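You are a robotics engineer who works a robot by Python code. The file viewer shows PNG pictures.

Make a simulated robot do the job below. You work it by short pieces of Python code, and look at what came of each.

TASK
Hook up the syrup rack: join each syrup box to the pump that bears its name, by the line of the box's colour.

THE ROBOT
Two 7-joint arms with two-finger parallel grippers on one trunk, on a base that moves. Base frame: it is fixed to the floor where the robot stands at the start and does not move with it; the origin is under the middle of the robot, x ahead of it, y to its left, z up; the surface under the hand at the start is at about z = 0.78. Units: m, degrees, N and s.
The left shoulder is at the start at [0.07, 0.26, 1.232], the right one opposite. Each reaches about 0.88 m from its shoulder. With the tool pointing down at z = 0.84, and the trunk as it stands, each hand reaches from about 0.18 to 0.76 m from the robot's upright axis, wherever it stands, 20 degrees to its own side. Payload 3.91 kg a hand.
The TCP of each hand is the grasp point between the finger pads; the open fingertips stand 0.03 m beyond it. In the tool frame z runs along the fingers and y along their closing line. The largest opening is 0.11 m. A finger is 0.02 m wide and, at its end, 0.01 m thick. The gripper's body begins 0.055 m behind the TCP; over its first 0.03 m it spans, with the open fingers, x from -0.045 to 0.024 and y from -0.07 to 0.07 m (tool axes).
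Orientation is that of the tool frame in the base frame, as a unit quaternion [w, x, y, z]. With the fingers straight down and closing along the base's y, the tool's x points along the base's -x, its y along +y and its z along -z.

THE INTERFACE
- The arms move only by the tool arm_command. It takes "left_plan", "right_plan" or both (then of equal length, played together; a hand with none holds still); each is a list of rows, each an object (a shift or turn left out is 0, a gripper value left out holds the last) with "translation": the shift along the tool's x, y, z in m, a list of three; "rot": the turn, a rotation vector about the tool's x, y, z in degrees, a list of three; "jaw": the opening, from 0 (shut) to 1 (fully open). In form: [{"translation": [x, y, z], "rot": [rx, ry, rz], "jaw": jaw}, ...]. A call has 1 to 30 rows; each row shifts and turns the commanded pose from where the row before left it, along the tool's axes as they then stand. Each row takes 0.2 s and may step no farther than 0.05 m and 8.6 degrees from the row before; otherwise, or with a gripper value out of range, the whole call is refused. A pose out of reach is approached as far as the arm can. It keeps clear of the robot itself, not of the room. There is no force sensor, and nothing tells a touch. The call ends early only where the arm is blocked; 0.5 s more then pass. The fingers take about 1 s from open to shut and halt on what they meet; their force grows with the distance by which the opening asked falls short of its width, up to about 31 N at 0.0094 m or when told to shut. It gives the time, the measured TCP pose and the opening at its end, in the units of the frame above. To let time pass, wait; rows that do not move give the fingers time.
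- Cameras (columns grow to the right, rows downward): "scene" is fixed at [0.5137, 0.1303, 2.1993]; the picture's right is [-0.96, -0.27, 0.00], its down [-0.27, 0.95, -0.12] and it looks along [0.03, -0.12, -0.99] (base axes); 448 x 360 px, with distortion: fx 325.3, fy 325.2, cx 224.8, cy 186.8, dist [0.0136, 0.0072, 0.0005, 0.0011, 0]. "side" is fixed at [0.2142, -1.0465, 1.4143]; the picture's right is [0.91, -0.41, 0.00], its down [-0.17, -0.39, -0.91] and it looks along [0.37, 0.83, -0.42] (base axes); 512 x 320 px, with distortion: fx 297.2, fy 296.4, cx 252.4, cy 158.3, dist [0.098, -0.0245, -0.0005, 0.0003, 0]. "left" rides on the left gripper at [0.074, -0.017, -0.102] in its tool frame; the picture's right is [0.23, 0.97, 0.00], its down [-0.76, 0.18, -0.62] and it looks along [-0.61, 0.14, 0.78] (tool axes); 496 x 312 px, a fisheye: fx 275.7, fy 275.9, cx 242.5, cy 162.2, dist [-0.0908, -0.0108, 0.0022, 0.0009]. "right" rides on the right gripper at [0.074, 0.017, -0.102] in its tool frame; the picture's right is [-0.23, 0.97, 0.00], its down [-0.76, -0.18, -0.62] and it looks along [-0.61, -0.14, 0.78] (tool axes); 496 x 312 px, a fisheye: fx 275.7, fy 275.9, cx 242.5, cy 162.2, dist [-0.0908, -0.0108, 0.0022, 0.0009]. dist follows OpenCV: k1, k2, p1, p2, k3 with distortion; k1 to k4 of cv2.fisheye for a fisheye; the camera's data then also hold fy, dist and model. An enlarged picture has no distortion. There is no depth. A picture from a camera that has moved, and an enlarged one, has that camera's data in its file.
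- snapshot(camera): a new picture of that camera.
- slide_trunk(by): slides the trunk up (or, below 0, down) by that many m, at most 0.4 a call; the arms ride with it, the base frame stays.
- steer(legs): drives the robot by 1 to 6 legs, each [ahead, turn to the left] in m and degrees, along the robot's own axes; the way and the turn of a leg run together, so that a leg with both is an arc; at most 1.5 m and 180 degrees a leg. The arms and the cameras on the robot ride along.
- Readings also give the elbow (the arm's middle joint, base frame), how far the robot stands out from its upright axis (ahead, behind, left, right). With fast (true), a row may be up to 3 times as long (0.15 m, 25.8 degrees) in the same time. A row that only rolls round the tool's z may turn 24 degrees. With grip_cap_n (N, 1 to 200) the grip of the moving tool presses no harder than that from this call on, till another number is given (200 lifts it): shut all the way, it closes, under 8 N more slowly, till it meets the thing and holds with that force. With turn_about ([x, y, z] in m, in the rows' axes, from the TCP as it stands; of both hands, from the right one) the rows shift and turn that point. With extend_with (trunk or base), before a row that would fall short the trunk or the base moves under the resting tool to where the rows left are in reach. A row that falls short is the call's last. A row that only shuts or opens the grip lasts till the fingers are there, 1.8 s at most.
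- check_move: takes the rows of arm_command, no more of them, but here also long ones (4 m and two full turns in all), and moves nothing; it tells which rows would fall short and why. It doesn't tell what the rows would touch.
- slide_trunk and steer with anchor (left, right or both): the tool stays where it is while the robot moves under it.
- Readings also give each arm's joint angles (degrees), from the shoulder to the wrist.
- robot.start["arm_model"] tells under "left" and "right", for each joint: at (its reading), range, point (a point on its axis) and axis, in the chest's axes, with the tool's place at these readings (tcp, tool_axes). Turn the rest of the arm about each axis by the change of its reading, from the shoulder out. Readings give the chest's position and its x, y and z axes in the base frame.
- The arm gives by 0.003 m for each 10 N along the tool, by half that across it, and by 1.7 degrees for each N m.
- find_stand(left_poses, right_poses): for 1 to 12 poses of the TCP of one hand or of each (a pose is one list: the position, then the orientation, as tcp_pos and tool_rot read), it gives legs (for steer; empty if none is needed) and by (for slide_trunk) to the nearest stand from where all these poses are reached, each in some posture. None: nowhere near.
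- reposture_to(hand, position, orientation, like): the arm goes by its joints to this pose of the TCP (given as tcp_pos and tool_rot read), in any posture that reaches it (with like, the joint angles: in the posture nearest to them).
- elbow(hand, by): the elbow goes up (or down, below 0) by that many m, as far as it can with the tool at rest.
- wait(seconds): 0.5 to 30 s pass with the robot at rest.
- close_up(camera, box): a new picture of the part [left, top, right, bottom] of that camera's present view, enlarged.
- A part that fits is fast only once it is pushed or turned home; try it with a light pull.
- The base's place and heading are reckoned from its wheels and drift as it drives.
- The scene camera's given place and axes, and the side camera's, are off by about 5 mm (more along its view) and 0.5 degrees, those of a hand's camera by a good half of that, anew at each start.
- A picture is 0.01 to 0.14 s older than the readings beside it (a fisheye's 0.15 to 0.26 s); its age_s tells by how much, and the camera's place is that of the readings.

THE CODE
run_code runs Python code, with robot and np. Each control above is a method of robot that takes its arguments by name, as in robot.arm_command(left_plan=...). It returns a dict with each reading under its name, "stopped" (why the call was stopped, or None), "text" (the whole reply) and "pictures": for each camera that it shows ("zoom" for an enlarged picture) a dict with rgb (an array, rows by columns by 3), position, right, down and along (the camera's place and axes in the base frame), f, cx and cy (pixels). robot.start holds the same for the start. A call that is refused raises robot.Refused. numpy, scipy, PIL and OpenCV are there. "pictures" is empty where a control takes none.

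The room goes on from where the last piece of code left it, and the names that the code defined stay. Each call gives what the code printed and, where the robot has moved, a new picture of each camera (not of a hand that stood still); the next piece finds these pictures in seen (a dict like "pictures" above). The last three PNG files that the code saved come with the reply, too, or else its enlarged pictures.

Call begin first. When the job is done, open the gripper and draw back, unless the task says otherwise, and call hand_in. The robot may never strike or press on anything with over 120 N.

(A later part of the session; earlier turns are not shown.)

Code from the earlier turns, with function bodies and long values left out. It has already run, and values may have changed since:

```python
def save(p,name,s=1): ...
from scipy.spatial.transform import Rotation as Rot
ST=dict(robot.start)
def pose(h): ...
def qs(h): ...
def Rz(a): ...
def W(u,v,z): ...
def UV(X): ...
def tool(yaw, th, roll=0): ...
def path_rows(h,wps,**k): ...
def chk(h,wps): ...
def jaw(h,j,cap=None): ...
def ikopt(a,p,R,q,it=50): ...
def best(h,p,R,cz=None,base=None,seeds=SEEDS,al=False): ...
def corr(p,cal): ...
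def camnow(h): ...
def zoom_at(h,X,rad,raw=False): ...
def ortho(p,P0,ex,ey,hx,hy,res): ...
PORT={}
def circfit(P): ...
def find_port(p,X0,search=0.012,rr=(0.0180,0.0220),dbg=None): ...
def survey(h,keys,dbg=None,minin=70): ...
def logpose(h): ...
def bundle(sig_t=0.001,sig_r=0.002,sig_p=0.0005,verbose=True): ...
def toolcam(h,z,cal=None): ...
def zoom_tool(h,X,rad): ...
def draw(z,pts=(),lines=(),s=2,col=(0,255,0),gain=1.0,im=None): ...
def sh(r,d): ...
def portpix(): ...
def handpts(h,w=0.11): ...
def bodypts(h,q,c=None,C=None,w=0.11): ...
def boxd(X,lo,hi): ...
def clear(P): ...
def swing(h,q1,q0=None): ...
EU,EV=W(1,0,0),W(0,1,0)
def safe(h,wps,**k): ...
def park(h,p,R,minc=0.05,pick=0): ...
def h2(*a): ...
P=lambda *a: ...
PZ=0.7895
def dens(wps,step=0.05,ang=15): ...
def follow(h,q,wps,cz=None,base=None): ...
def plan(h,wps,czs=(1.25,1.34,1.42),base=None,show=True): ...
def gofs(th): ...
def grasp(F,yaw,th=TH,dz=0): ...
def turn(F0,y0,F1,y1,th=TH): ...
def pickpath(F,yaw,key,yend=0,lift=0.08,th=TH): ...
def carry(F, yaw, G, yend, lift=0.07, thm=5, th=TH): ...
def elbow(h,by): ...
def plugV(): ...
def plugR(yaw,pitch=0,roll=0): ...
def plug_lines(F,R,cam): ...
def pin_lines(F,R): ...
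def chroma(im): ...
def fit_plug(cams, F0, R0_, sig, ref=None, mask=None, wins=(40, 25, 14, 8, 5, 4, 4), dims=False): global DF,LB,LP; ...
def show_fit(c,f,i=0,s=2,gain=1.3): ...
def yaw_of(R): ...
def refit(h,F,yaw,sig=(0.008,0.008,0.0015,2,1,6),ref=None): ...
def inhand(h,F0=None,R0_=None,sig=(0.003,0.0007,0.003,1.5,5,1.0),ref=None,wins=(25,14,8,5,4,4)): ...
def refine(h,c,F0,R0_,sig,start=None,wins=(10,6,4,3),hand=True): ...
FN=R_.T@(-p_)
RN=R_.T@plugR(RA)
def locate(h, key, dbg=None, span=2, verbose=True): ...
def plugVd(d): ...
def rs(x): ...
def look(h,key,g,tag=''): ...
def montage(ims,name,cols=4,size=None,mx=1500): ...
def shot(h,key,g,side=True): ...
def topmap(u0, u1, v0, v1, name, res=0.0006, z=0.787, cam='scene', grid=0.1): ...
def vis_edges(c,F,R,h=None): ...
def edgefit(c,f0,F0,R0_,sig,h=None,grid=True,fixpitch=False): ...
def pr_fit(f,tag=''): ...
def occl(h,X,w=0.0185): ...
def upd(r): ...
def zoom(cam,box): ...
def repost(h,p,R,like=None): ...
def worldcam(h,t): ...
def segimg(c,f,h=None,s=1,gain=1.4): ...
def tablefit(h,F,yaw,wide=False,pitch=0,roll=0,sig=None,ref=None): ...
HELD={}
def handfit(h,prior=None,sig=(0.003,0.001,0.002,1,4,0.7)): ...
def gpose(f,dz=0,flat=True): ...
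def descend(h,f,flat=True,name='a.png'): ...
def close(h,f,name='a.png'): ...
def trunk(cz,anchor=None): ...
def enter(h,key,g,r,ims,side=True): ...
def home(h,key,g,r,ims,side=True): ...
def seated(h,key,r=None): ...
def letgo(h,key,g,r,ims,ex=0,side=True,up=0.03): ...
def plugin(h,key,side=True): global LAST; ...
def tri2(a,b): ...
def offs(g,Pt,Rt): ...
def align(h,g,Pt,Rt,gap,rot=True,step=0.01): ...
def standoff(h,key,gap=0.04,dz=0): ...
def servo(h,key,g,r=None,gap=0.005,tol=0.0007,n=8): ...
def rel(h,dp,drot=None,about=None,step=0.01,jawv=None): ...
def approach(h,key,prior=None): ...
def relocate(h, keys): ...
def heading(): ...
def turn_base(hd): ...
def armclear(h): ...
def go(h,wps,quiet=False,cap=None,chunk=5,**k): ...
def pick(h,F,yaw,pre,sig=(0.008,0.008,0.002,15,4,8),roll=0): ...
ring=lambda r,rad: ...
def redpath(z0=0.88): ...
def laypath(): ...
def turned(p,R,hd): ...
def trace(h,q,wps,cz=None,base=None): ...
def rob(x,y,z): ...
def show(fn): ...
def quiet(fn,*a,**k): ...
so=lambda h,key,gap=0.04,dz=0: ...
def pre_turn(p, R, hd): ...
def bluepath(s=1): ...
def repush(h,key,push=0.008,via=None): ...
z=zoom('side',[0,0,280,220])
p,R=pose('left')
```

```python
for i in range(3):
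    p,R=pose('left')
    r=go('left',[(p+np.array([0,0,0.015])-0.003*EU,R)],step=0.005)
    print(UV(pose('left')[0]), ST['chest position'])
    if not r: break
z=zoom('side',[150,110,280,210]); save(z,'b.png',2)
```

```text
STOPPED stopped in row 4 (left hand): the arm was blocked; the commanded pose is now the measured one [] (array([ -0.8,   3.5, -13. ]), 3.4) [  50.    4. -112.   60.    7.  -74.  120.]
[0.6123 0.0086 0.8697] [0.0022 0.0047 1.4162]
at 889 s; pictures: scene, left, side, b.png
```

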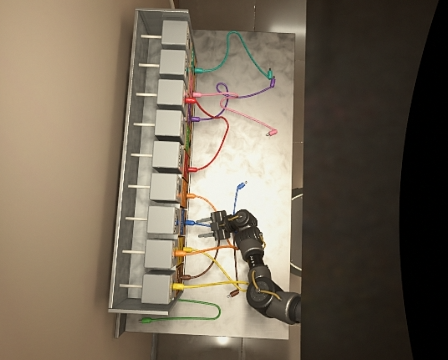

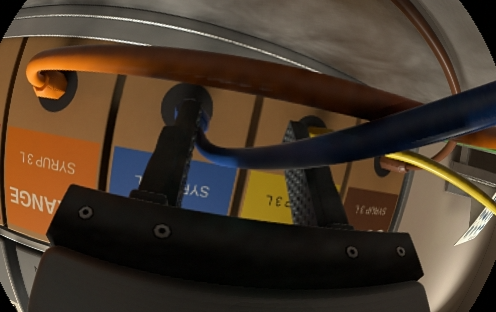

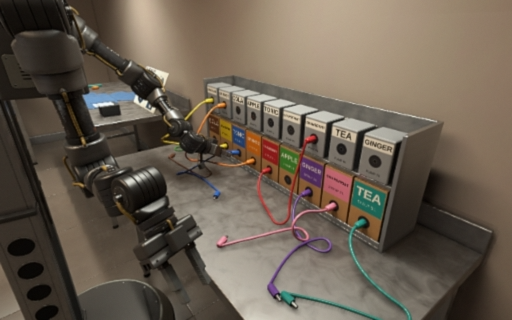

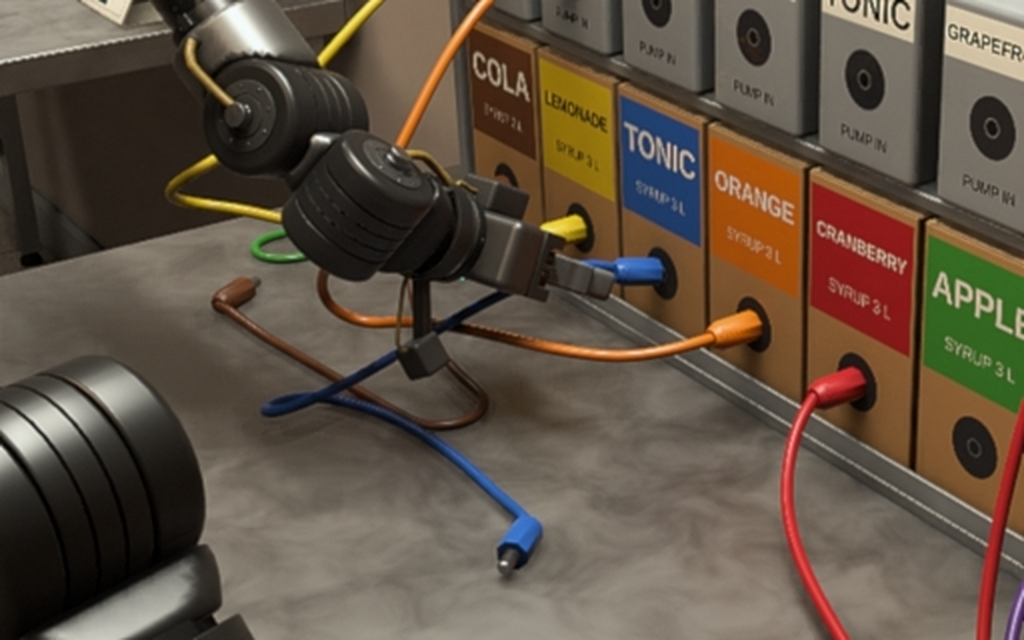

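```python
ims=[zoom_at('side',PORT['b',2]-0.05*EU,0.045)['rgb'],zoom_at('scene',PORT['b',2]-0.05*EU,0.06)['rgb'],zoom('left',[140,60,260,180])['rgb']]
montage(ims,'a.png',cols=3)
p,R=pose('left')
for s in (-1,1):
    for x in (-0.01,0.01):
        print(s,x,UV(p+R@np.array([x,s*0.0213,0.03])))
```

```text
-1 -0.01 [ 0.647  -0.0058  0.8633]
-1 0.01 [ 0.637  -0.0085  0.8463]
1 -0.01 [0.6379 0.0358 0.8621]
1 0.01 [0.6279 0.0331 0.845 ]
at 889 s; pictures: a.png
```

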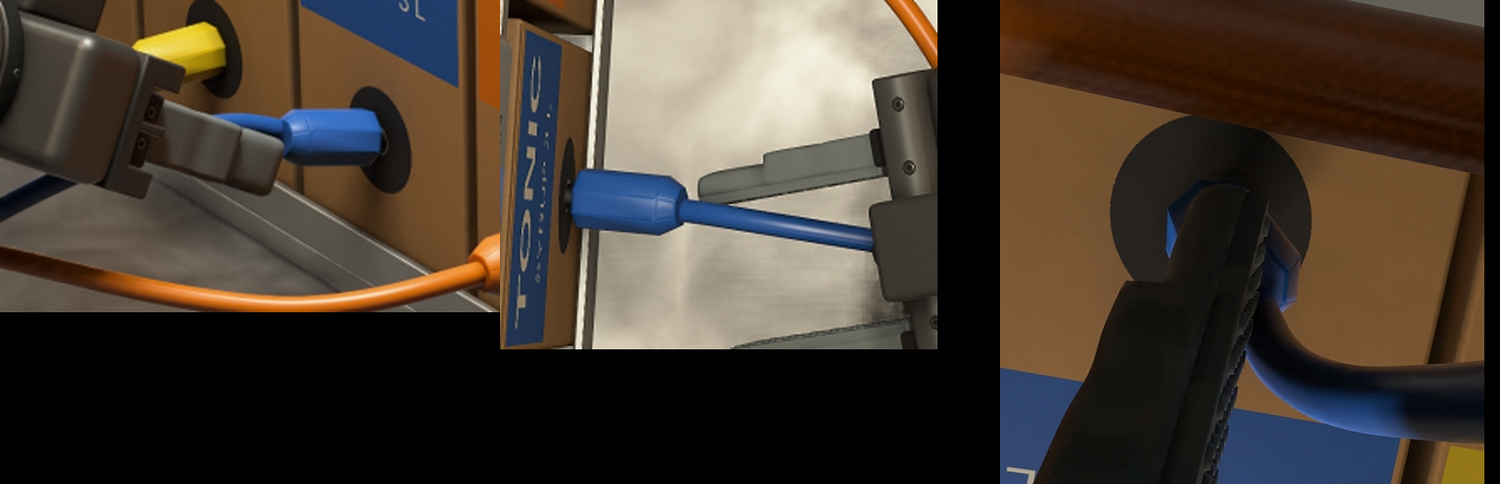

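```python
EV=np.cross([0,0,1],EU)
p,R=pose('left')
r=go('left',[(p-0.014*EV+np.array([0,0,-0.003]),R)],step=0.004)
print(UV(pose('left')[0]))
ims=[zoom_at('side',PORT['b',2]-0.05*EU,0.045)['rgb'],zoom_at('scene',PORT['b',2]-0.05*EU,0.06)['rgb'],zoom('left',[140,60,330,220])['rgb']]
montage(ims,'a.png',cols=3)
```

```text
left err (array([-4. , -1.5, 10.5]), 2.74) q [  50.    2. -115.   59.    9.  -75.  121.] w 0.0432 min arm clearance 0.120
[ 0.6083 -0.0069  0.8772]
at 891 s; pictures: scene, right, left, side, a.png
```

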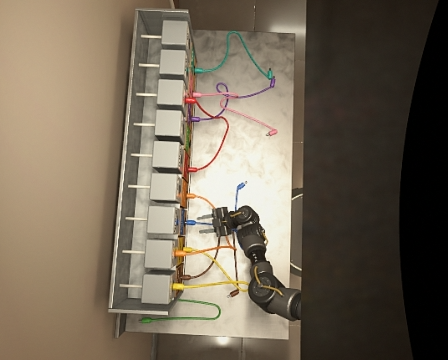

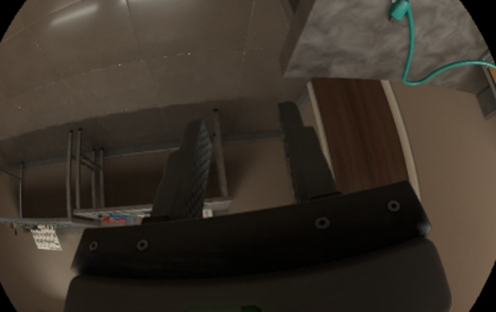

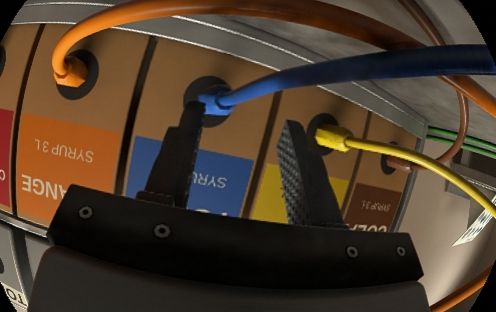

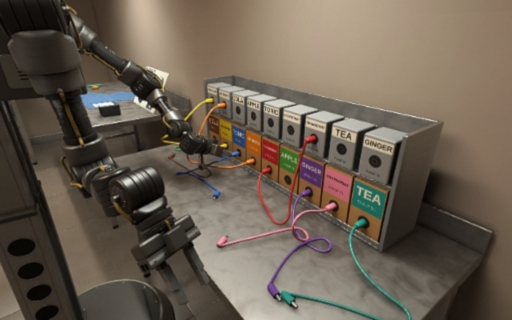

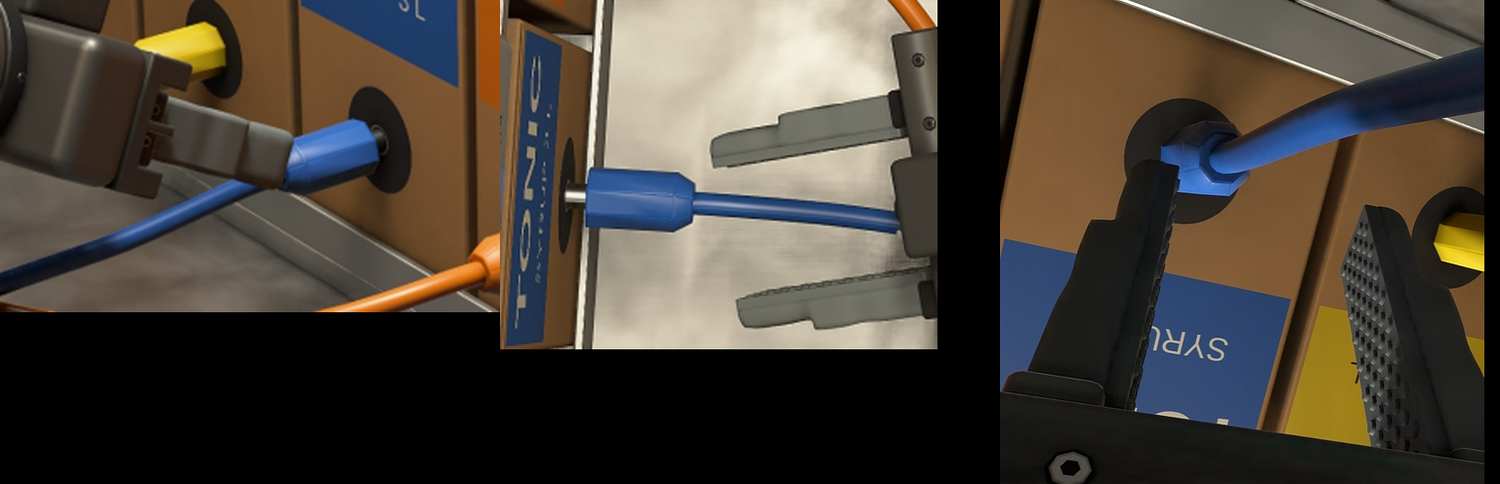

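```python
p,R=pose('left')
r=go('left',[(p+np.array([0,0,0.05]),R)],step=0.01)
if r: r=safe('left',[(W(0.62,-0.01,0.935),tool(0,33))],step=0.01,ang=5)
if r: r=safe('left',[(W(0.635,-0.01,0.91),tool(0,33))],step=0.01,ang=5)
Pt_,Rt_=locate('left',('b',2))
zz=zoom_tool('left',Pt_-0.021*Rt_[:,0],0.03)
sg=[0.006,0.002,0.002,4,8,5]
f=fit_plug([zz],Pt_-0.007*Rt_[:,0],Rt_,sg,wins=(40,25,14,8,5,4)); f=edgefit(zz,f,Pt_-0.007*Rt_[:,0],Rt_,sg)
print(f['x'],f['rms'],f.keys())
print('face rel port mm',(Rt_.T@(f['F']-Pt_)*1000).round(1),'axis',(Rt_.T@f['R'][:,0]).round(3))
montage([segimg(zz,f),zoom_at('side',PORT['b',2]-0.02*EU,0.035)['rgb']],'a.png',cols=2)
```

```text
left err (array([ 0.7, -0.6,  0. ]), 0.19) q [  54.    6. -111.   71.    9.  -82.  117.] w 0.0432 min arm clearance 0.156
left err (array([-2.1, -1.6, -0.3]), 0.11) q [ 42.  10. -60.  74. -33. -71.  98.] w 0.0432 min arm clearance 0.105
left err (array([0.9, 1.3, 0.4]), 0.03) q [ 44.   9. -65.  66. -28. -64.  96.] w 0.0432 min arm clearance 0.087
  locate [(0, 97, [2.2, -2.4, 0.0]), (1, 97, [1.0, -2.7, 0.4]), (2, 95, [0.6, -2.5, 0.3]), (3, 96, [-1.0, -2.2, 0.8])] -> [ 0.5 -2.5  0.3] [-0.04 -0.01 -0.39]
[  0.06   0.18  -0.64 -10.72  -2.31  -1.06] 1.01 dict_keys(['F', 'R', 'x', 'n', 'N', 'rms', 'Q', 'z'])
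face rel port mm [-6.9  0.2 -0.6] axis [ 0.999 -0.015  0.042]
at 896 s; pictures: scene, left, side, a.png
```

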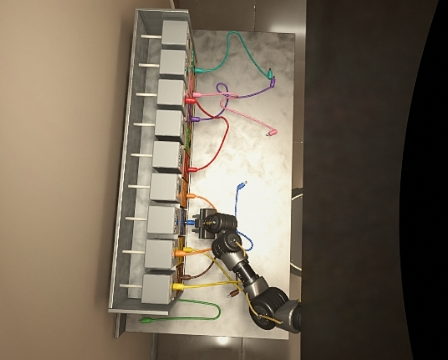

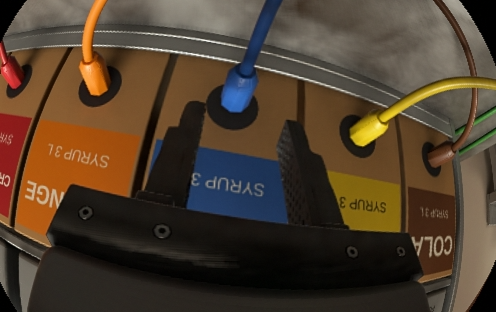

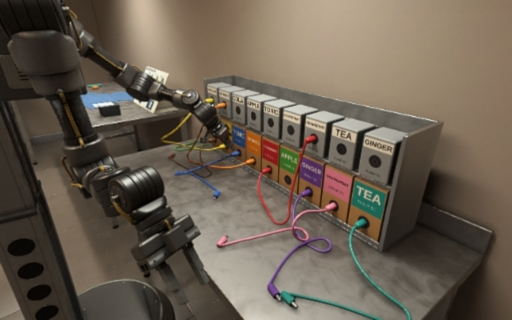

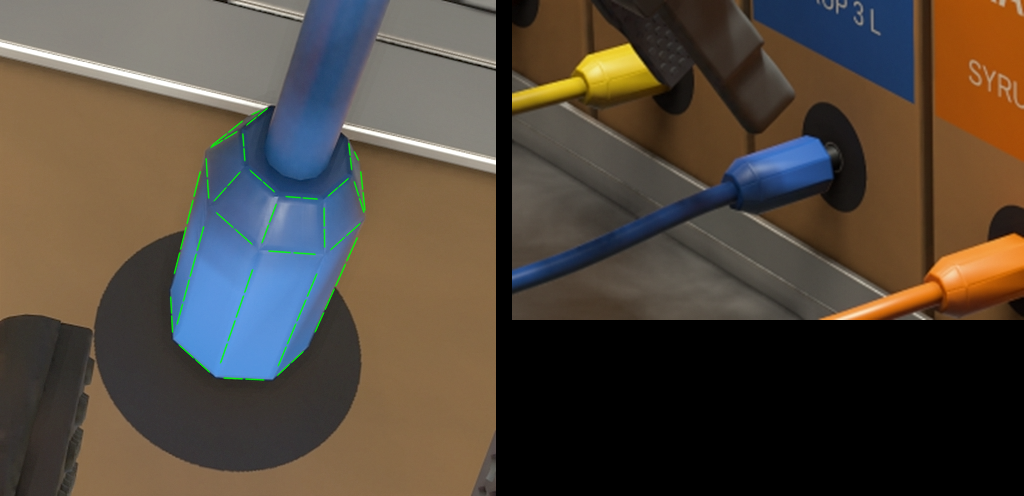

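```python
def inport(h,key,out=0.001):
    Pt,Rt=locate(h,key,verbose=False)
    zz=zoom_tool(h,Pt-(0.014+out)*Rt[:,0],0.028)
    sg=[0.006,0.001,0.001,8,3,2]
    F0=Pt-out*Rt[:,0]
    f=fit_plug([zz],F0,Rt,sg,wins=(25,14,8,5,4)); f=edgefit(zz,f,F0,Rt,sg)
    o=Rt.T@(f['F']-Pt); print('  in port: face mm',(o*1000).round(1),'ang',f['x'][3:],'fit',f['rms'])
    return Pt,Rt,f,o,segimg(zz,f)
def regrip(h,key,out=0.001,back=0.002):
    ims=[]
    for frac in (0.55,1.0,1.0):
        Pt,Rt,f,o,im=inport(h,key,out); ims.append(im)
        if f['rms']<0.85 or np.abs(o[1:]).max()>0.002: print('poor fit'); return None,ims
        out=-o[0]
        d=f['F']-(FN+back*RN[:,0]); rv=np.degrees(Rot.from_matrix(Rt@RN.T).as_rotvec())
        print('  to go mm',(d*1000).round(1),'deg',rv.round(1))
        assert np.linalg.norm(d)<0.06 and np.linalg.norm(rv)<4
        if np.linalg.norm(d)<0.0012: break
        r=rel(h,d*frac,drot=rv if frac<1 else None,about=f['F'] if frac<1 else None,step=0.008)
        if r['stopped']: return None,ims
    return dict(F=FN+back*RN[:,0],R=RN),ims
g,ims=regrip('left',('b',2),out=0.007)
montage(ims+[zoom_at('side',PORT['b',2]-0.02*EU,0.035)['rgb']],'a.png',size=375)
```

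```text
in port: face mm [-7.   0.2 -0.6] ang [-11.06  -2.34  -0.99] fit 1.03
  to go mm [ 4.4 -3.6 43.3] deg [ 0.2 -0.   0.3]
  in port: face mm [-7.   0.2 -0.5] ang [-10.91  -2.12  -0.93] fit 1.03
  to go mm [ 0.4 -1.8 20.9] deg [ 0.1 -0.2 -0.2]
  in port: face mm [-6.9  0.2 -0.6] ang [-10.88  -2.07  -0.91] fit 0.99
  to go mm [-0.3 -0.6  2.8] deg [ 0.1 -0.2 -0.2]
at 899 s; pictures: scene, left, side, a.png
```

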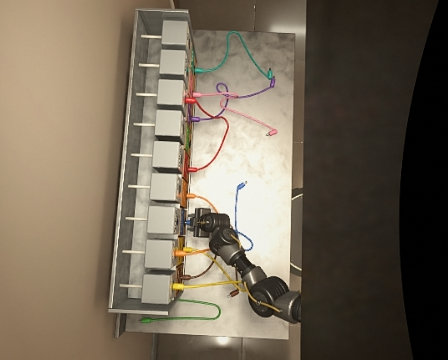

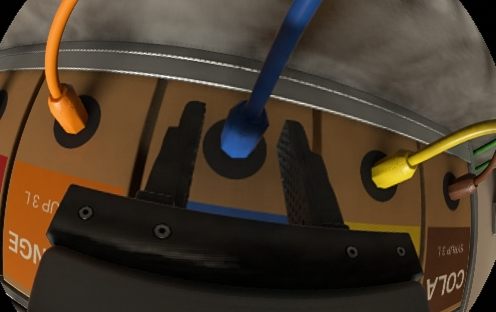

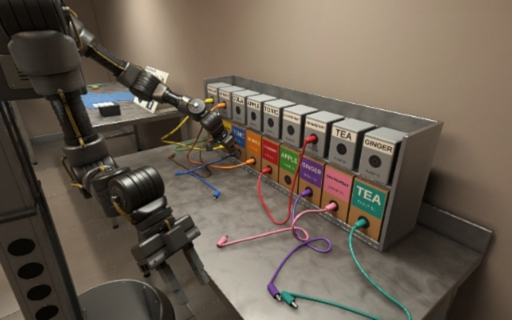

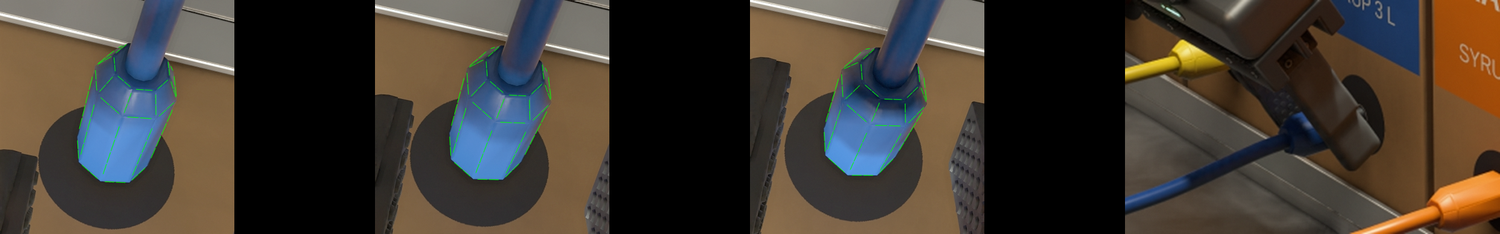

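```python
def pushin(h,key,g,extra=0.004,maxtot=0.02):
    g=handfit(h,g,sig=(0.003,0.001,0.003,3,5,1)); r=look(h,key,g,'  gripped'); o,a=offs(g,*r); d0=o[0]; tot=0; ims=[g['im']]
    while tot<maxtot:
        st=0.003
        rr=rel(h,r[1][:,0]*st,step=0.003); tot+=st
        g=handfit(h,g); r=locate(h,key,verbose=False); o,a=offs(g,*r)
        print('  pushed %.0f mm: tip'%(tot*1000),(o*1000).round(1),a.round(1))
        if rr['stopped'] or (d0+tot-o[0]>extra+0.002 and o[0]>0.0138): break
    ims.append(g['im'])
    return g,r,ims,d0+tot-o[0]
jaw('left',0.0,cap=200)
g,r,ims,over=pushin('left',('b',2),g)
print(over)
montage(ims+[zoom_at('side',PORT['b',2]-0.02*EU,0.035)['rgb']],'a.png',size=375)
```

```text
hand 0.84 tip [ 43.5   0.5 -17.6] mid [ 14.2   0.5 -18.7] yaw,pitch [-0.   2.3] w 0.019
  gripped tip offset mm [ 9.3  0.1 -0.1] ang [-0.1  2.3]
  hand 0.92 tip [ 42.2   0.4 -17.3] mid [ 12.9   0.1 -18.5] yaw,pitch [0.5 2.3] w 0.019
  pushed 3 mm: tip [ 8.  -0.   0.1] [0.5 2.1]
  hand 0.92 tip [ 42.2   0.5 -17.3] mid [ 12.9   0.2 -18.5] yaw,pitch [0.7 2.3] w 0.019
  pushed 6 mm: tip [9.1 0.1 0.1] [0.6 2.1]
  hand 0.92 tip [ 42.2   0.5 -17.3] mid [ 12.9   0.2 -18.5] yaw,pitch [0.7 2.3] w 0.019
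  pushed 9 mm: tip [10.3  0.   0.1] [0.6 2. ]
  hand 0.92 tip [ 42.1   0.5 -17.3] mid [ 12.9   0.2 -18.5] yaw,pitch [0.7 2.3] w 0.019
  pushed 12 mm: tip [12.7  0.1  0.2] [0.6 1.9]
  hand 0.93 tip [ 42.2   0.5 -17.3] mid [ 13.    0.2 -18.5] yaw,pitch [0.6 2.3] w 0.019
  pushed 15 mm: tip [14.9  0.1  0.2] [0.6 2. ]
0.009357583000993791
at 904 s; pictures: scene, left, side, a.png
```

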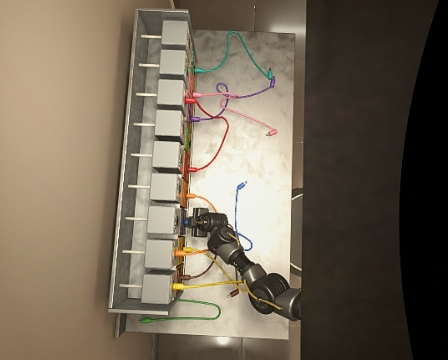

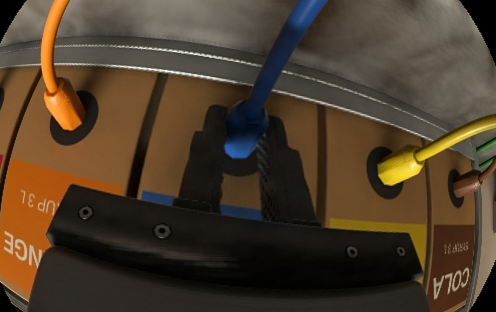

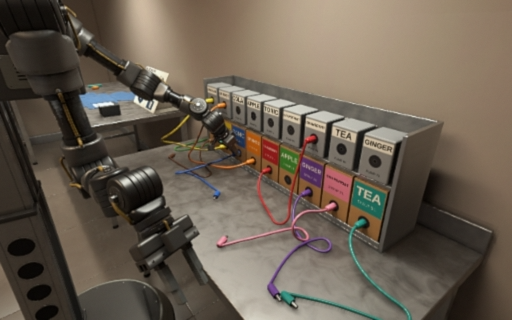

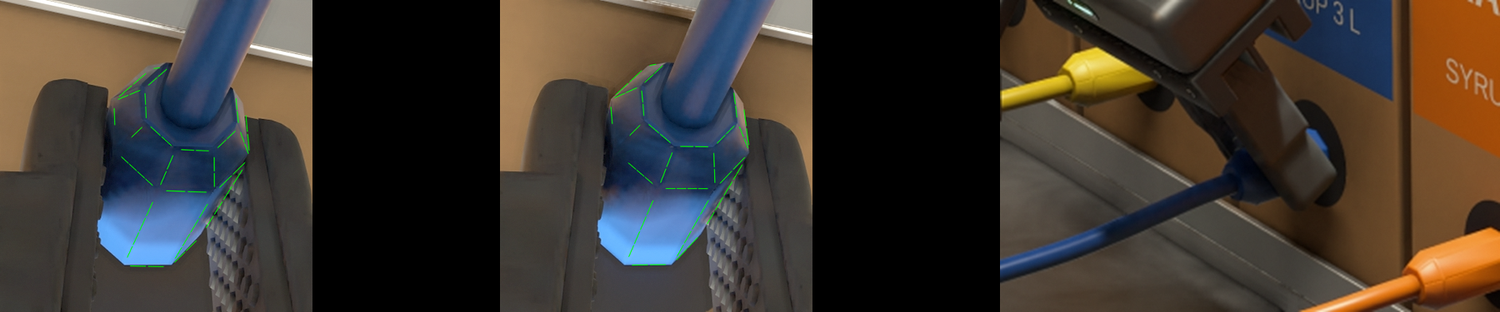

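```python
rr=rel('left',r[1][:,0]*0.002,step=0.003)
g=handfit('left',g); r=look('left',('b',2),g,'  +2 mm')
f=letgo('left',('b',2),g,r,ims,ex=0.004)
montage(ims,'a.png',size=375)
```

```text
hand 0.93 tip [ 42.3   0.5 -17.3] mid [ 13.    0.2 -18.5] yaw,pitch [0.6 2.4] w 0.019
  +2 mm tip offset mm [15.   0.1  0.2] ang [0.5 1.8]
  after light pull tip offset mm [11.   0.4  0.2] ang [0.6 2.6]
  seated ('b', 2) face offset mm [-1.02  0.01  0.  ] ang [-7.56 -1.36 -0.09] 1.03
at 908 s; pictures: scene, left, side, a.png
```

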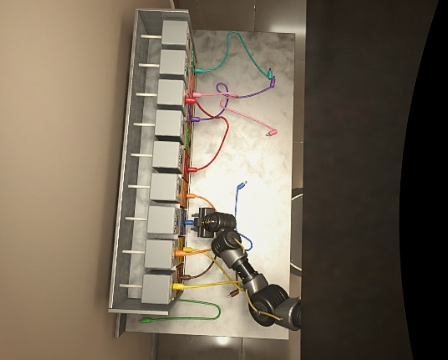

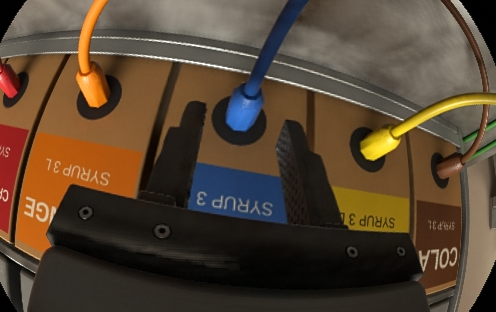

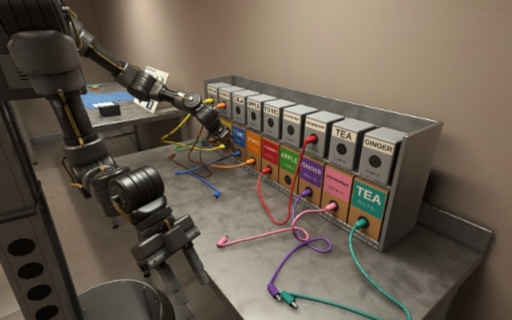

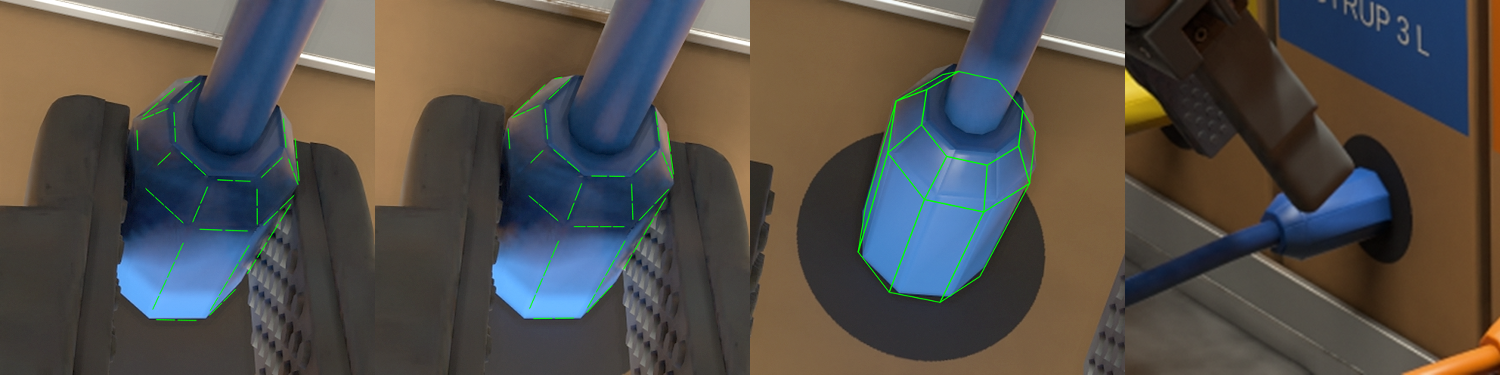

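```python
def lift_off(h,up=0.03):
    p,R=pose(h); go(h,[(p-0.015*EU+np.array([0,0,up]),R)],step=0.015,quiet=True)
g,ims=regrip('left',('b',2),out=0.001,back=0.004)
jaw('left',0.0,cap=200)
g=handfit('left',g,sig=(0.003,0.001,0.003,6,5,1)); g=handfit('left',g); r=look('left',('b',2),g,'  gripped')
for i in range(3):
    rel('left',r[1][:,0]*0.003,step=0.003); g=handfit('left',g); r=look('left',('b',2),g,'  +3')
jaw('left',0.38,cap=200)
Pt_,Rt_,f,o,im=inport('left',('b',2)); ims.append(im)
montage(ims,'a.png',size=375)
```

```text
in port: face mm [-0.5  0.  -0.3] ang [-7.69 -1.4  -0.01] fit 1.04
  to go mm [-1.8  2.1 31.3] deg [-0.2  0.1  0.1]
  in port: face mm [-0.6  0.1 -0.3] ang [-7.79 -1.56  0.01] fit 1.03
  to go mm [ 0.2 -0.5 15.9] deg [ 0.3  0.2 -0.1]
  in port: face mm [-0.6  0.  -0.3] ang [-7.77 -1.5   0.01] fit 1.02
  to go mm [0.5 0.2 0.7] deg [ 0.3  0.1 -0.2]
  hand 0.92 tip [ 46.7   0.2 -19.3] mid [ 17.4   0.2 -20.1] yaw,pitch [0.1 1.4] w 0.019
  hand 0.93 tip [ 46.4   0.2 -19.3] mid [ 17.1   0.2 -20. ] yaw,pitch [0.2 1.3] w 0.019
  gripped tip offset mm [14.7  0.1  0.1] ang [0.1 1.4]
  hand 0.91 tip [ 46.4   0.3 -19.3] mid [ 17.1   0.2 -20. ] yaw,pitch [0.2 1.2] w 0.019
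  +3 tip offset mm [14.6  0.1  0.1] ang [0.2 1.2]
  hand 0.9 tip [ 46.4   0.3 -19.4] mid [ 17.1   0.2 -20. ] yaw,pitch [0.2 1.2] w 0.019
  +3 tip offset mm [14.7  0.1  0. ] ang [0.2 0.8]
  hand 0.91 tip [ 46.5   0.3 -19.4] mid [ 17.2   0.2 -20. ] yaw,pitch [0.2 1.2] w 0.019
  +3 tip offset mm [15.   0.2  0. ] ang [0.1 0.5]
  in port: face mm [ 0.3  0.  -0.2] ang [-8.03 -0.67 -0.1 ] fit 0.99
at 914 s; pictures: scene, left, side, a.png
```

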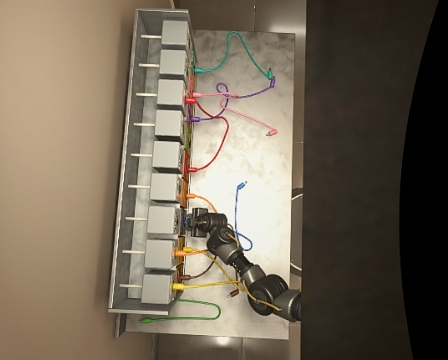

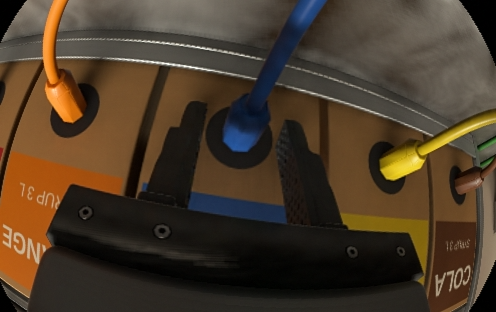

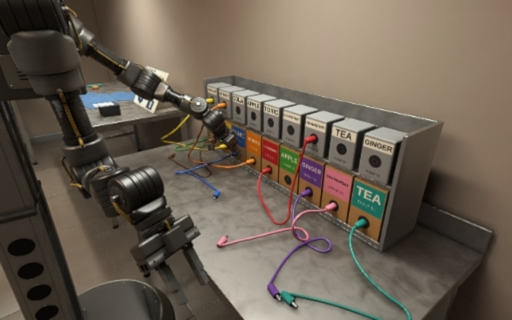

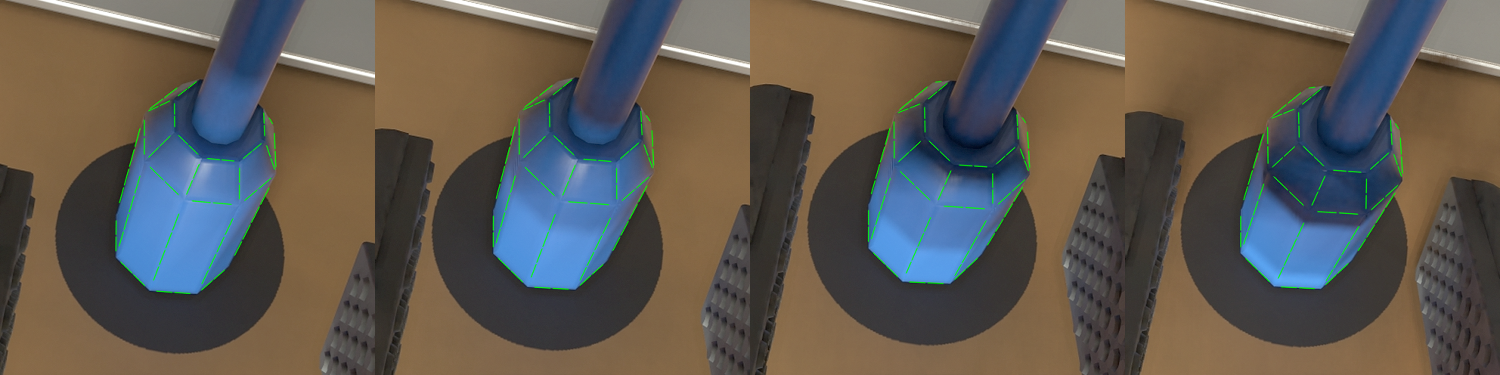

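```python
rel('left',-Rt_[:,0]*0.008,step=0.004)
Pt_,Rt_,f,o,im=inport('left',('b',2))
jaw('left',0.0,cap=3)
print('w',ST['left_gripper_width'])
rel('left',-Rt_[:,0]*0.008,step=0.0025)
jaw('left',0.38,cap=200)
Pt_,Rt_,f,o,im=inport('left',('b',2))
lift_off('left')
Pt_,Rt_,f,o,im=inport('left',('b',2))
for k in (1,3): inport('left',('b',k))
```

```text
in port: face mm [ 0.2  0.  -0.1] ang [-8.27 -0.75 -0.12] fit 1.01
w 0.0201
  in port: face mm [-0.3  0.  -0.1] ang [-5.03 -0.44  0.43] fit 1.03
  in port: face mm [-0.1 -0.  -0.3] ang [-4.96 -0.46  0.37] fit 1.06
  in port: face mm [-0.6  0.2 -0.1] ang [-0.37 -0.54  0.16] fit 1.04
  in port: face mm [ 0.  -0.1 -0.3] ang [-2.4  -0.59 -0.6 ] fit 1.07
at 920 s; pictures: scene, left, side, 1858_zoom.png, 1859_zoom.png, 1860_zoom.png
```

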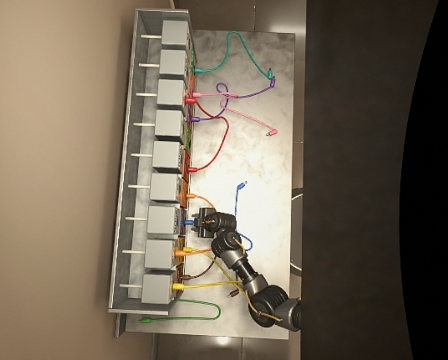

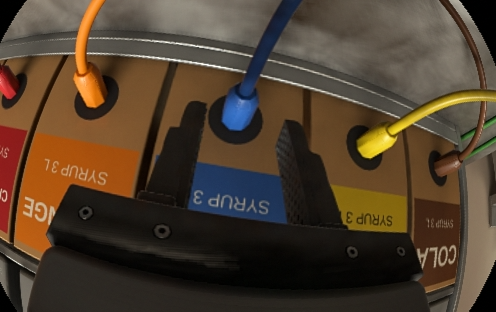

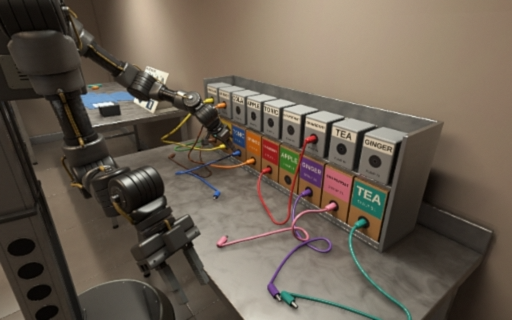

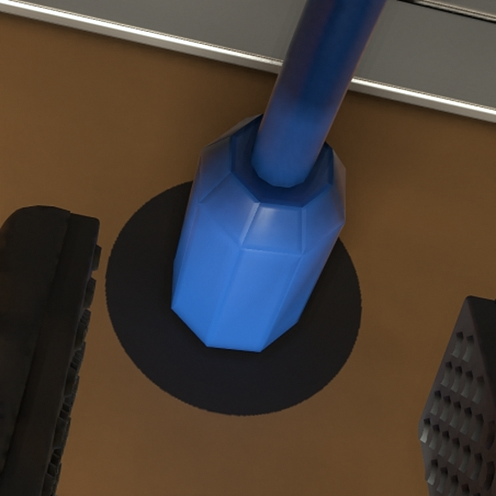

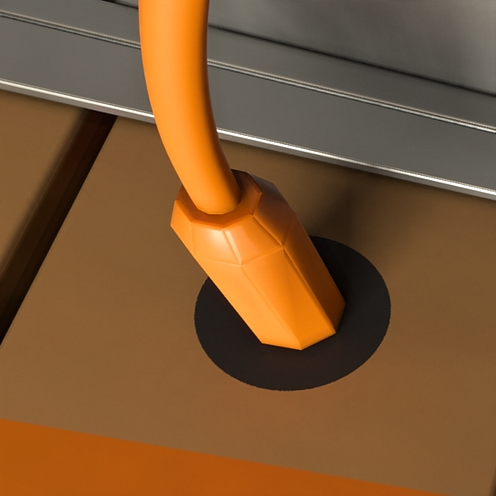

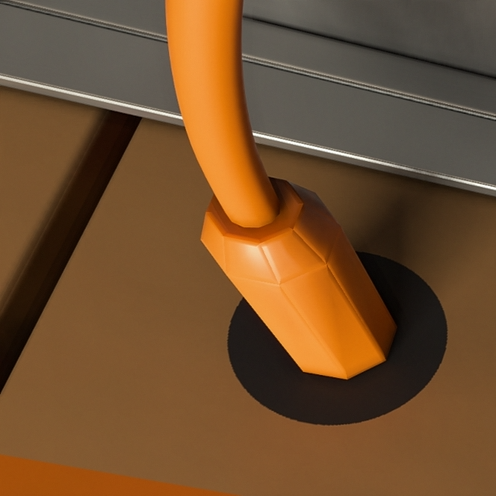

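```python
def letgo(h,key,g,r,ims,ex=0,side=True,up=0.03):
    ax=r[1][:,0]
    rel(h,ax*0.002,step=0.003)
    jaw(h,0.38,cap=200)
    rel(h,-ax*(0.008+ex),step=0.004)
    Pt,Rt,f,o,im=inport(h,key)
    jaw(h,0.0,cap=3); rel(h,-ax*0.008,step=0.0025); jaw(h,0.38,cap=200)
    lift_off(h,up)
    print('  after light pull:'); inport(h,key)
    im,f=seated(h,key); ims.append(im)
    if side: ims.append(zoom_at('side',PORT[key]-0.015*EU,0.025)['rgb'][:,96:416])
    return f
p,R=pose('left')
r=safe('left',[(p-0.02*EU+np.array([0,0,0.08]),R),(W(0.56,-0.02,1.12),tool(-20,38))])
topmap(0.2,0.8,-0.5,0.4,'a.png')
```

```text
left err (array([ 1.5, -1.9, -1.2]), 0.11) q [ 24.  -3. -26. 112. -18. -98.  33.] w 0.0416 min arm clearance 0.136
at 923 s; pictures: scene, left, side, a.png
```

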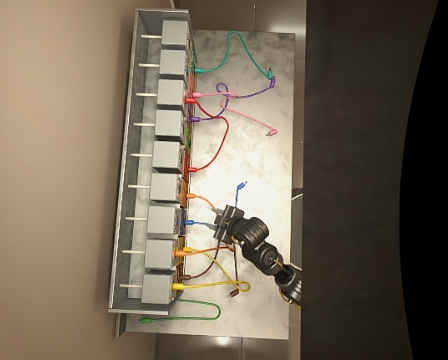

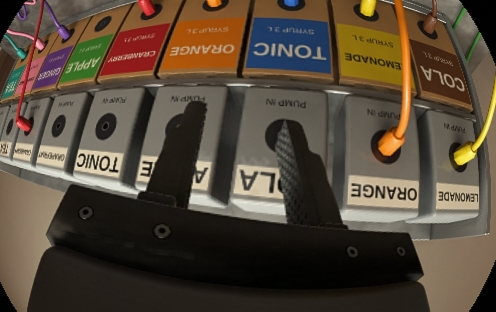

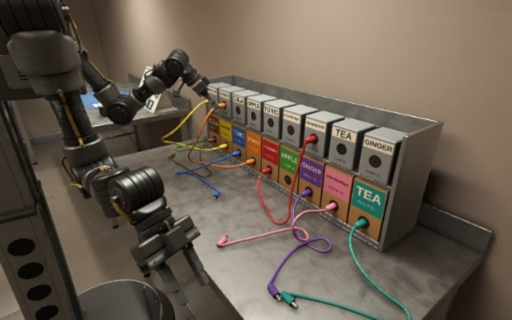

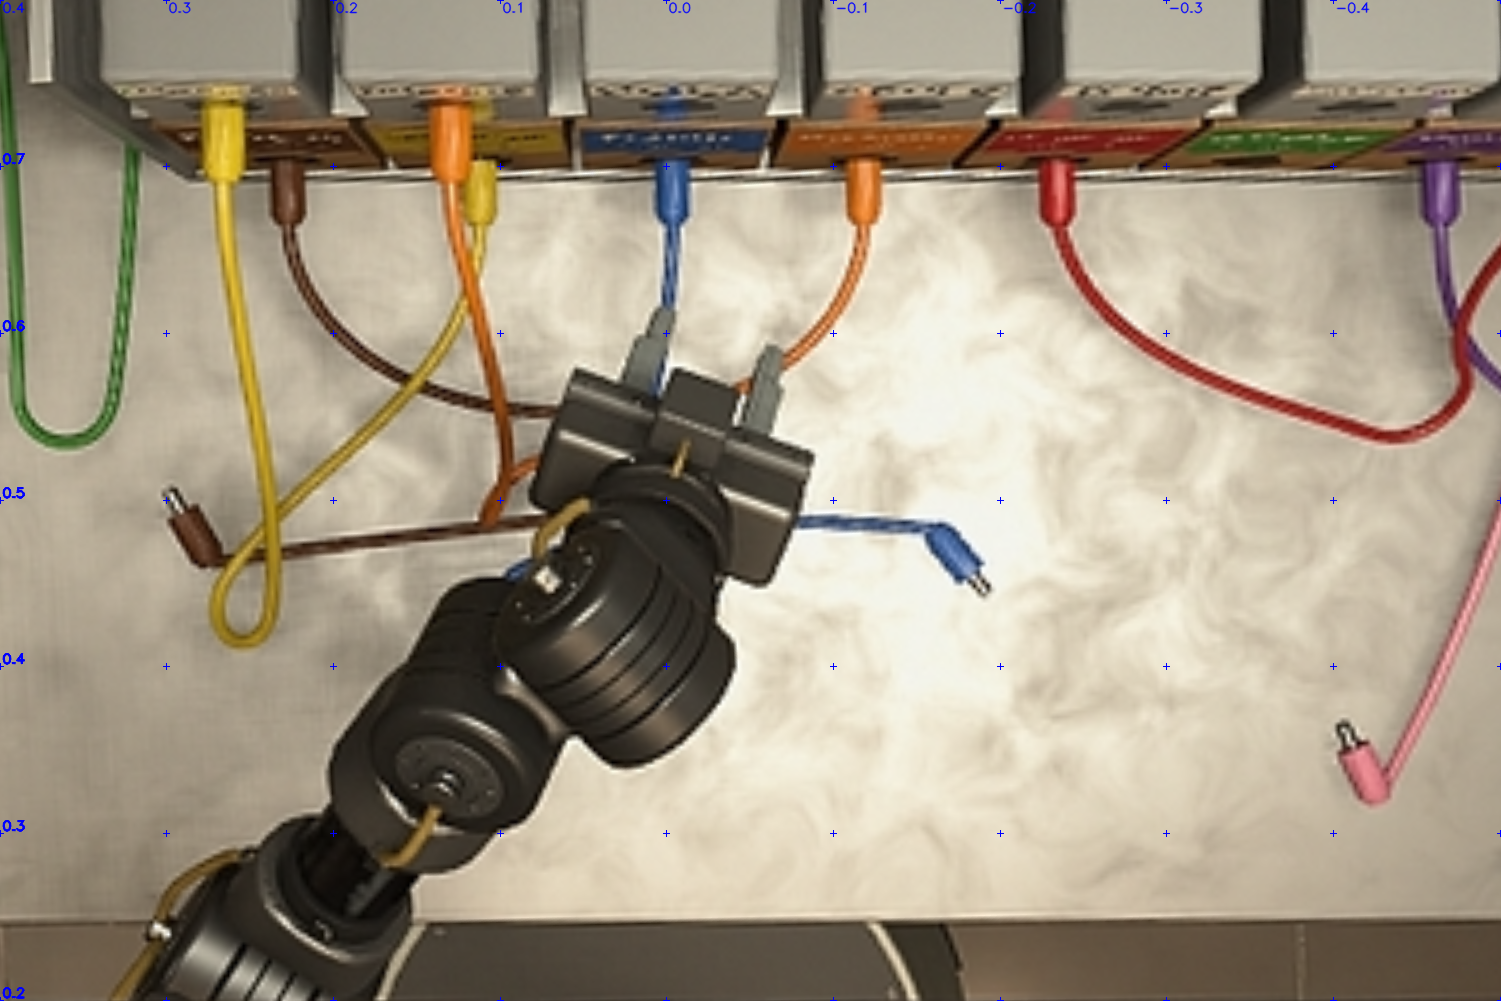

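```python
F=W(0.455,-0.188,PZ); ya=-140
HELD['left']=dict(F=FN,R=RN)
def bpath():
    return [(W(0.47,-0.2,0.97),tool(-100,33)),grasp(F,ya,dz=0.05),grasp(F,ya),grasp(F,ya,dz=0.08),(W(0.47,-0.2,0.97),tool(-90,36)),(W(0.52,-0.23,1.05),tool(-35,38)),so('left',('p',4),0.06),so('left',('p',4),-0.022)]
for hd in (-10,-20,-30):
    print(hd); plan('left',bpath(),czs=(1.415,),base=(0,0,hd))
```

```text
-10
left no plan
-20
left no plan
-30
left 3 1.415 [  10.  -14.    4.  106.   58. -106. -116.] [  36.   17.  -30.   90.    3. -101.   61.] 0.056
at 923 s; pictures: none, as the robot has not moved
```

```python
for hd in (-10,-20,-28):
    w=bpath()
    S=best('left',*w[2],cz=1.415,base=(0,0,hd),al=True)
    print(hd,[(int(s[0]),np.round(s[1])) for s in S[:3]])
    trace('left',S[0][1],w[2:],1.415,(0,0,hd))
```

```text
-10 [(20, array([  58.,   -3., -123.,   30.,  -34.,   38.,   23.])), (13, array([ 36., -10.,  14.,  24., -40., -71., -83.]))]
  1 [ 0.48 -0.17  0.89] 20 [  65.    8. -107.   56.  -47.   21.   23.] 0.064
  2 [ 0.47 -0.2   0.97] 20 [ 61.  21. -93.  92. -37. -22.  75.] 0.064
  3 [ 0.52 -0.23  1.05] 15 [ 71.   6. -91.  91. -69. -55. 151.] 0.064
  4 [ 0.59 -0.23  1.08] -1 [ 73.   2. -90.  83. -78. -52. 165.] 0
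-20 [(39, array([  55.,   16., -103.,   50.,  -41.,   20.,   17.])), (18, array([ 28.,  -5.,  24.,  40., -61., -76., -66.])), (11, array([ 59., -12., 124.,  34.,  67.,  -9., 127.]))]
  1 [ 0.48 -0.17  0.89] 39 [  63.   24. -104.   72.  -42.   14.   29.] 0.055
  2 [ 0.47 -0.2   0.97] 39 [ 58.  34. -91. 102. -35. -28.  77.] 0.055
  3 [ 0.52 -0.23  1.05] 3 [ 74.  16. -95. 102. -77. -55. 169.] 0.055
  4 [ 0.59 -0.23  1.08] -1 [ 74.  16. -95. 102. -77. -55. 169.] 0
-28 [(46, array([ 52.,  29., -99.,  62., -38.,  14.,  21.])), (14, array([ 23.,  -9.,  45.,  54., -62., -89., -73.])), (14, array([ 61.,  -9., 128.,  50.,  69., -15., 116.]))]
  1 [ 0.48 -0.17  0.89] 43 [ 59.  36. -99.  81. -41.   9.  30.] 0.048
  2 [ 0.47 -0.2   0.97] 35 [ 52.  44. -86. 109. -33. -32.  77.] 0.048
  3 [ 0.52 -0.23  1.05] -1 [ 70.  32. -97. 113. -61. -57. 150.] 0
at 923 s; pictures: none, as the robot has not moved
```

```python
r=turn_base(-20)
print(UV(pose('left')[0]))
r=safe('left',[(W(0.54,-0.2,1.09),tool(-25,38))])
relocate('left',[('p',2),('p',3),('p',4),('p',5),('b',5)])
F=W(0.455,-0.188,PZ)
w=bpath(); p_,R_=pose('left')
trace('left',qs('left'),[(p_,R_)]+w[:3])
print(chk('left',w[:3]))
```

```text
steer None [0.0008, -0.0028, -19.6] -19.9
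[ 0.4968 -0.2536  1.118 ]
left err (array([ 2.2, -0.3,  0.2]), 0.4) q [  27.   10.  -36.  111.  -14. -100.   58.] w 0.0416 min arm clearance 0.186
residual mm [[-0.5, 4.8, 0.6], [1.9, 5.8, 0.5], [3.5, 6.2, 0.8], [6.7, 5.1, 0.5]]
correction -1.21 [-1.3  9.1  0. ]
  1 [ 0.47 -0.2   0.97] 3 [  15.  -20.   -2.   95.   60. -101. -120.] 0.153
  2 [ 0.48 -0.17  0.86] 2 [  23.  -20.   22.   67.   24. -100. -140.] 0.085
  3 [ 0.48 -0.17  0.81] 2 [  24.  -15.   33.   54.  -23.  -89. -104.] 0.085
left hand would fall short: row 2, 3, 4, 5, 6 (row 2: the arm would meet the robot's body; short by 0.031 m and 16.0 degrees; another posture of the arm reaches the last pose; with extend_with the robot looks for a place from which the rows are in reach)
at 927 s; pictures: scene, right, left, side, 1872_zoom.png, 1873_zoom.png, 1874_zoom.png
```

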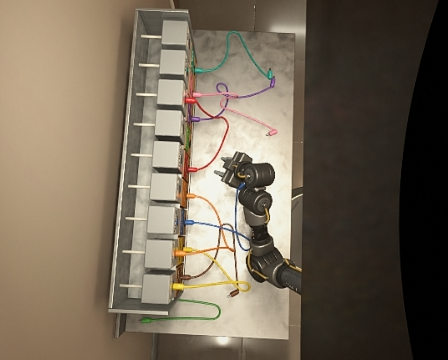

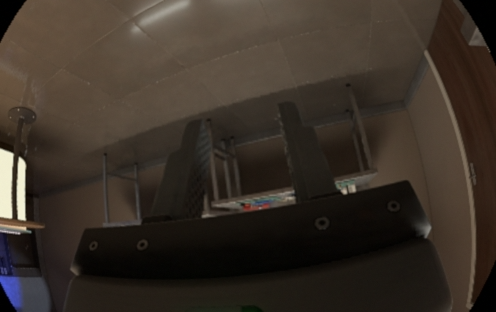

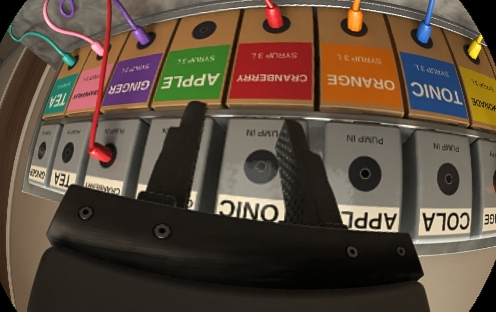

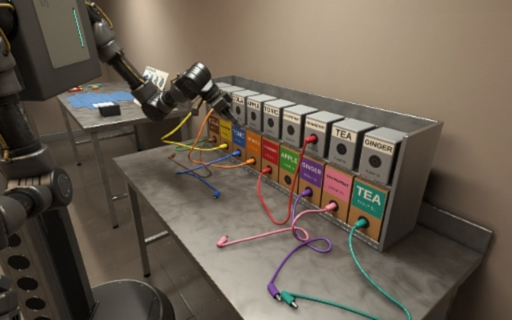

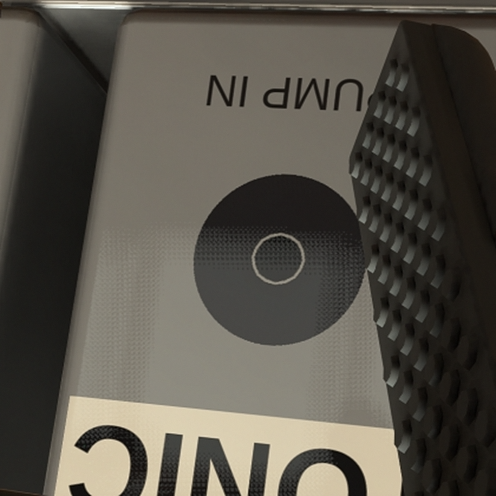

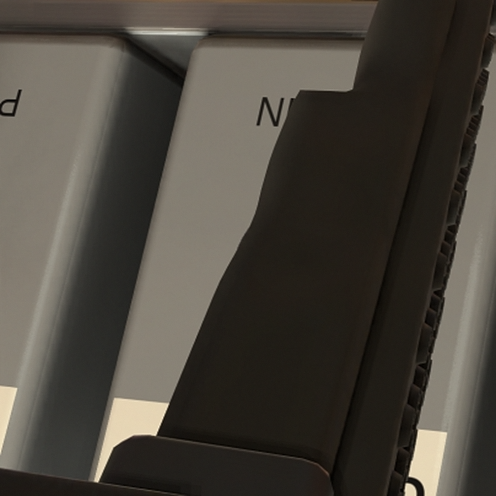

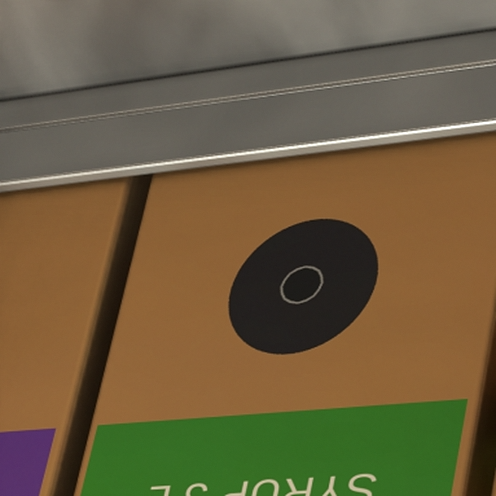

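```python
r=safe('left',[(W(0.50,-0.2,0.99),tool(-40,33))])
print(qs('left'))
elbow('left',0.15)
p_,R_=pose('left'); trace('left',qs('left'),[(p_,R_)]+w[:3]); print(chk('left',w[:3]))
```

```text
left err (array([-2.9,  0.7,  0.9]), 0.43) q [ 17.  10. -34. 105. -17. -84.  47.] w 0.0416 min arm clearance 0.208
[ 16.7   9.8 -33.9 105.4 -17.4 -84.2  47.4]
elbow None [ 56.  21. -79. 101. -72. -62. 145.] [0.4822 0.2218 1.2172]
  1 [ 0.47 -0.2   0.97] 18 [ 63.  32. -95.  98. -38. -20.  74.] 0.101
  2 [ 0.48 -0.17  0.86] 18 [  59.   22. -102.   64.  -43.   15.   25.] 0.055
  3 [ 0.48 -0.17  0.81] 18 [  55.   16. -103.   49.  -40.   20.   19.] 0.055
every row is in reach
at 930 s; pictures: scene, left, side
```

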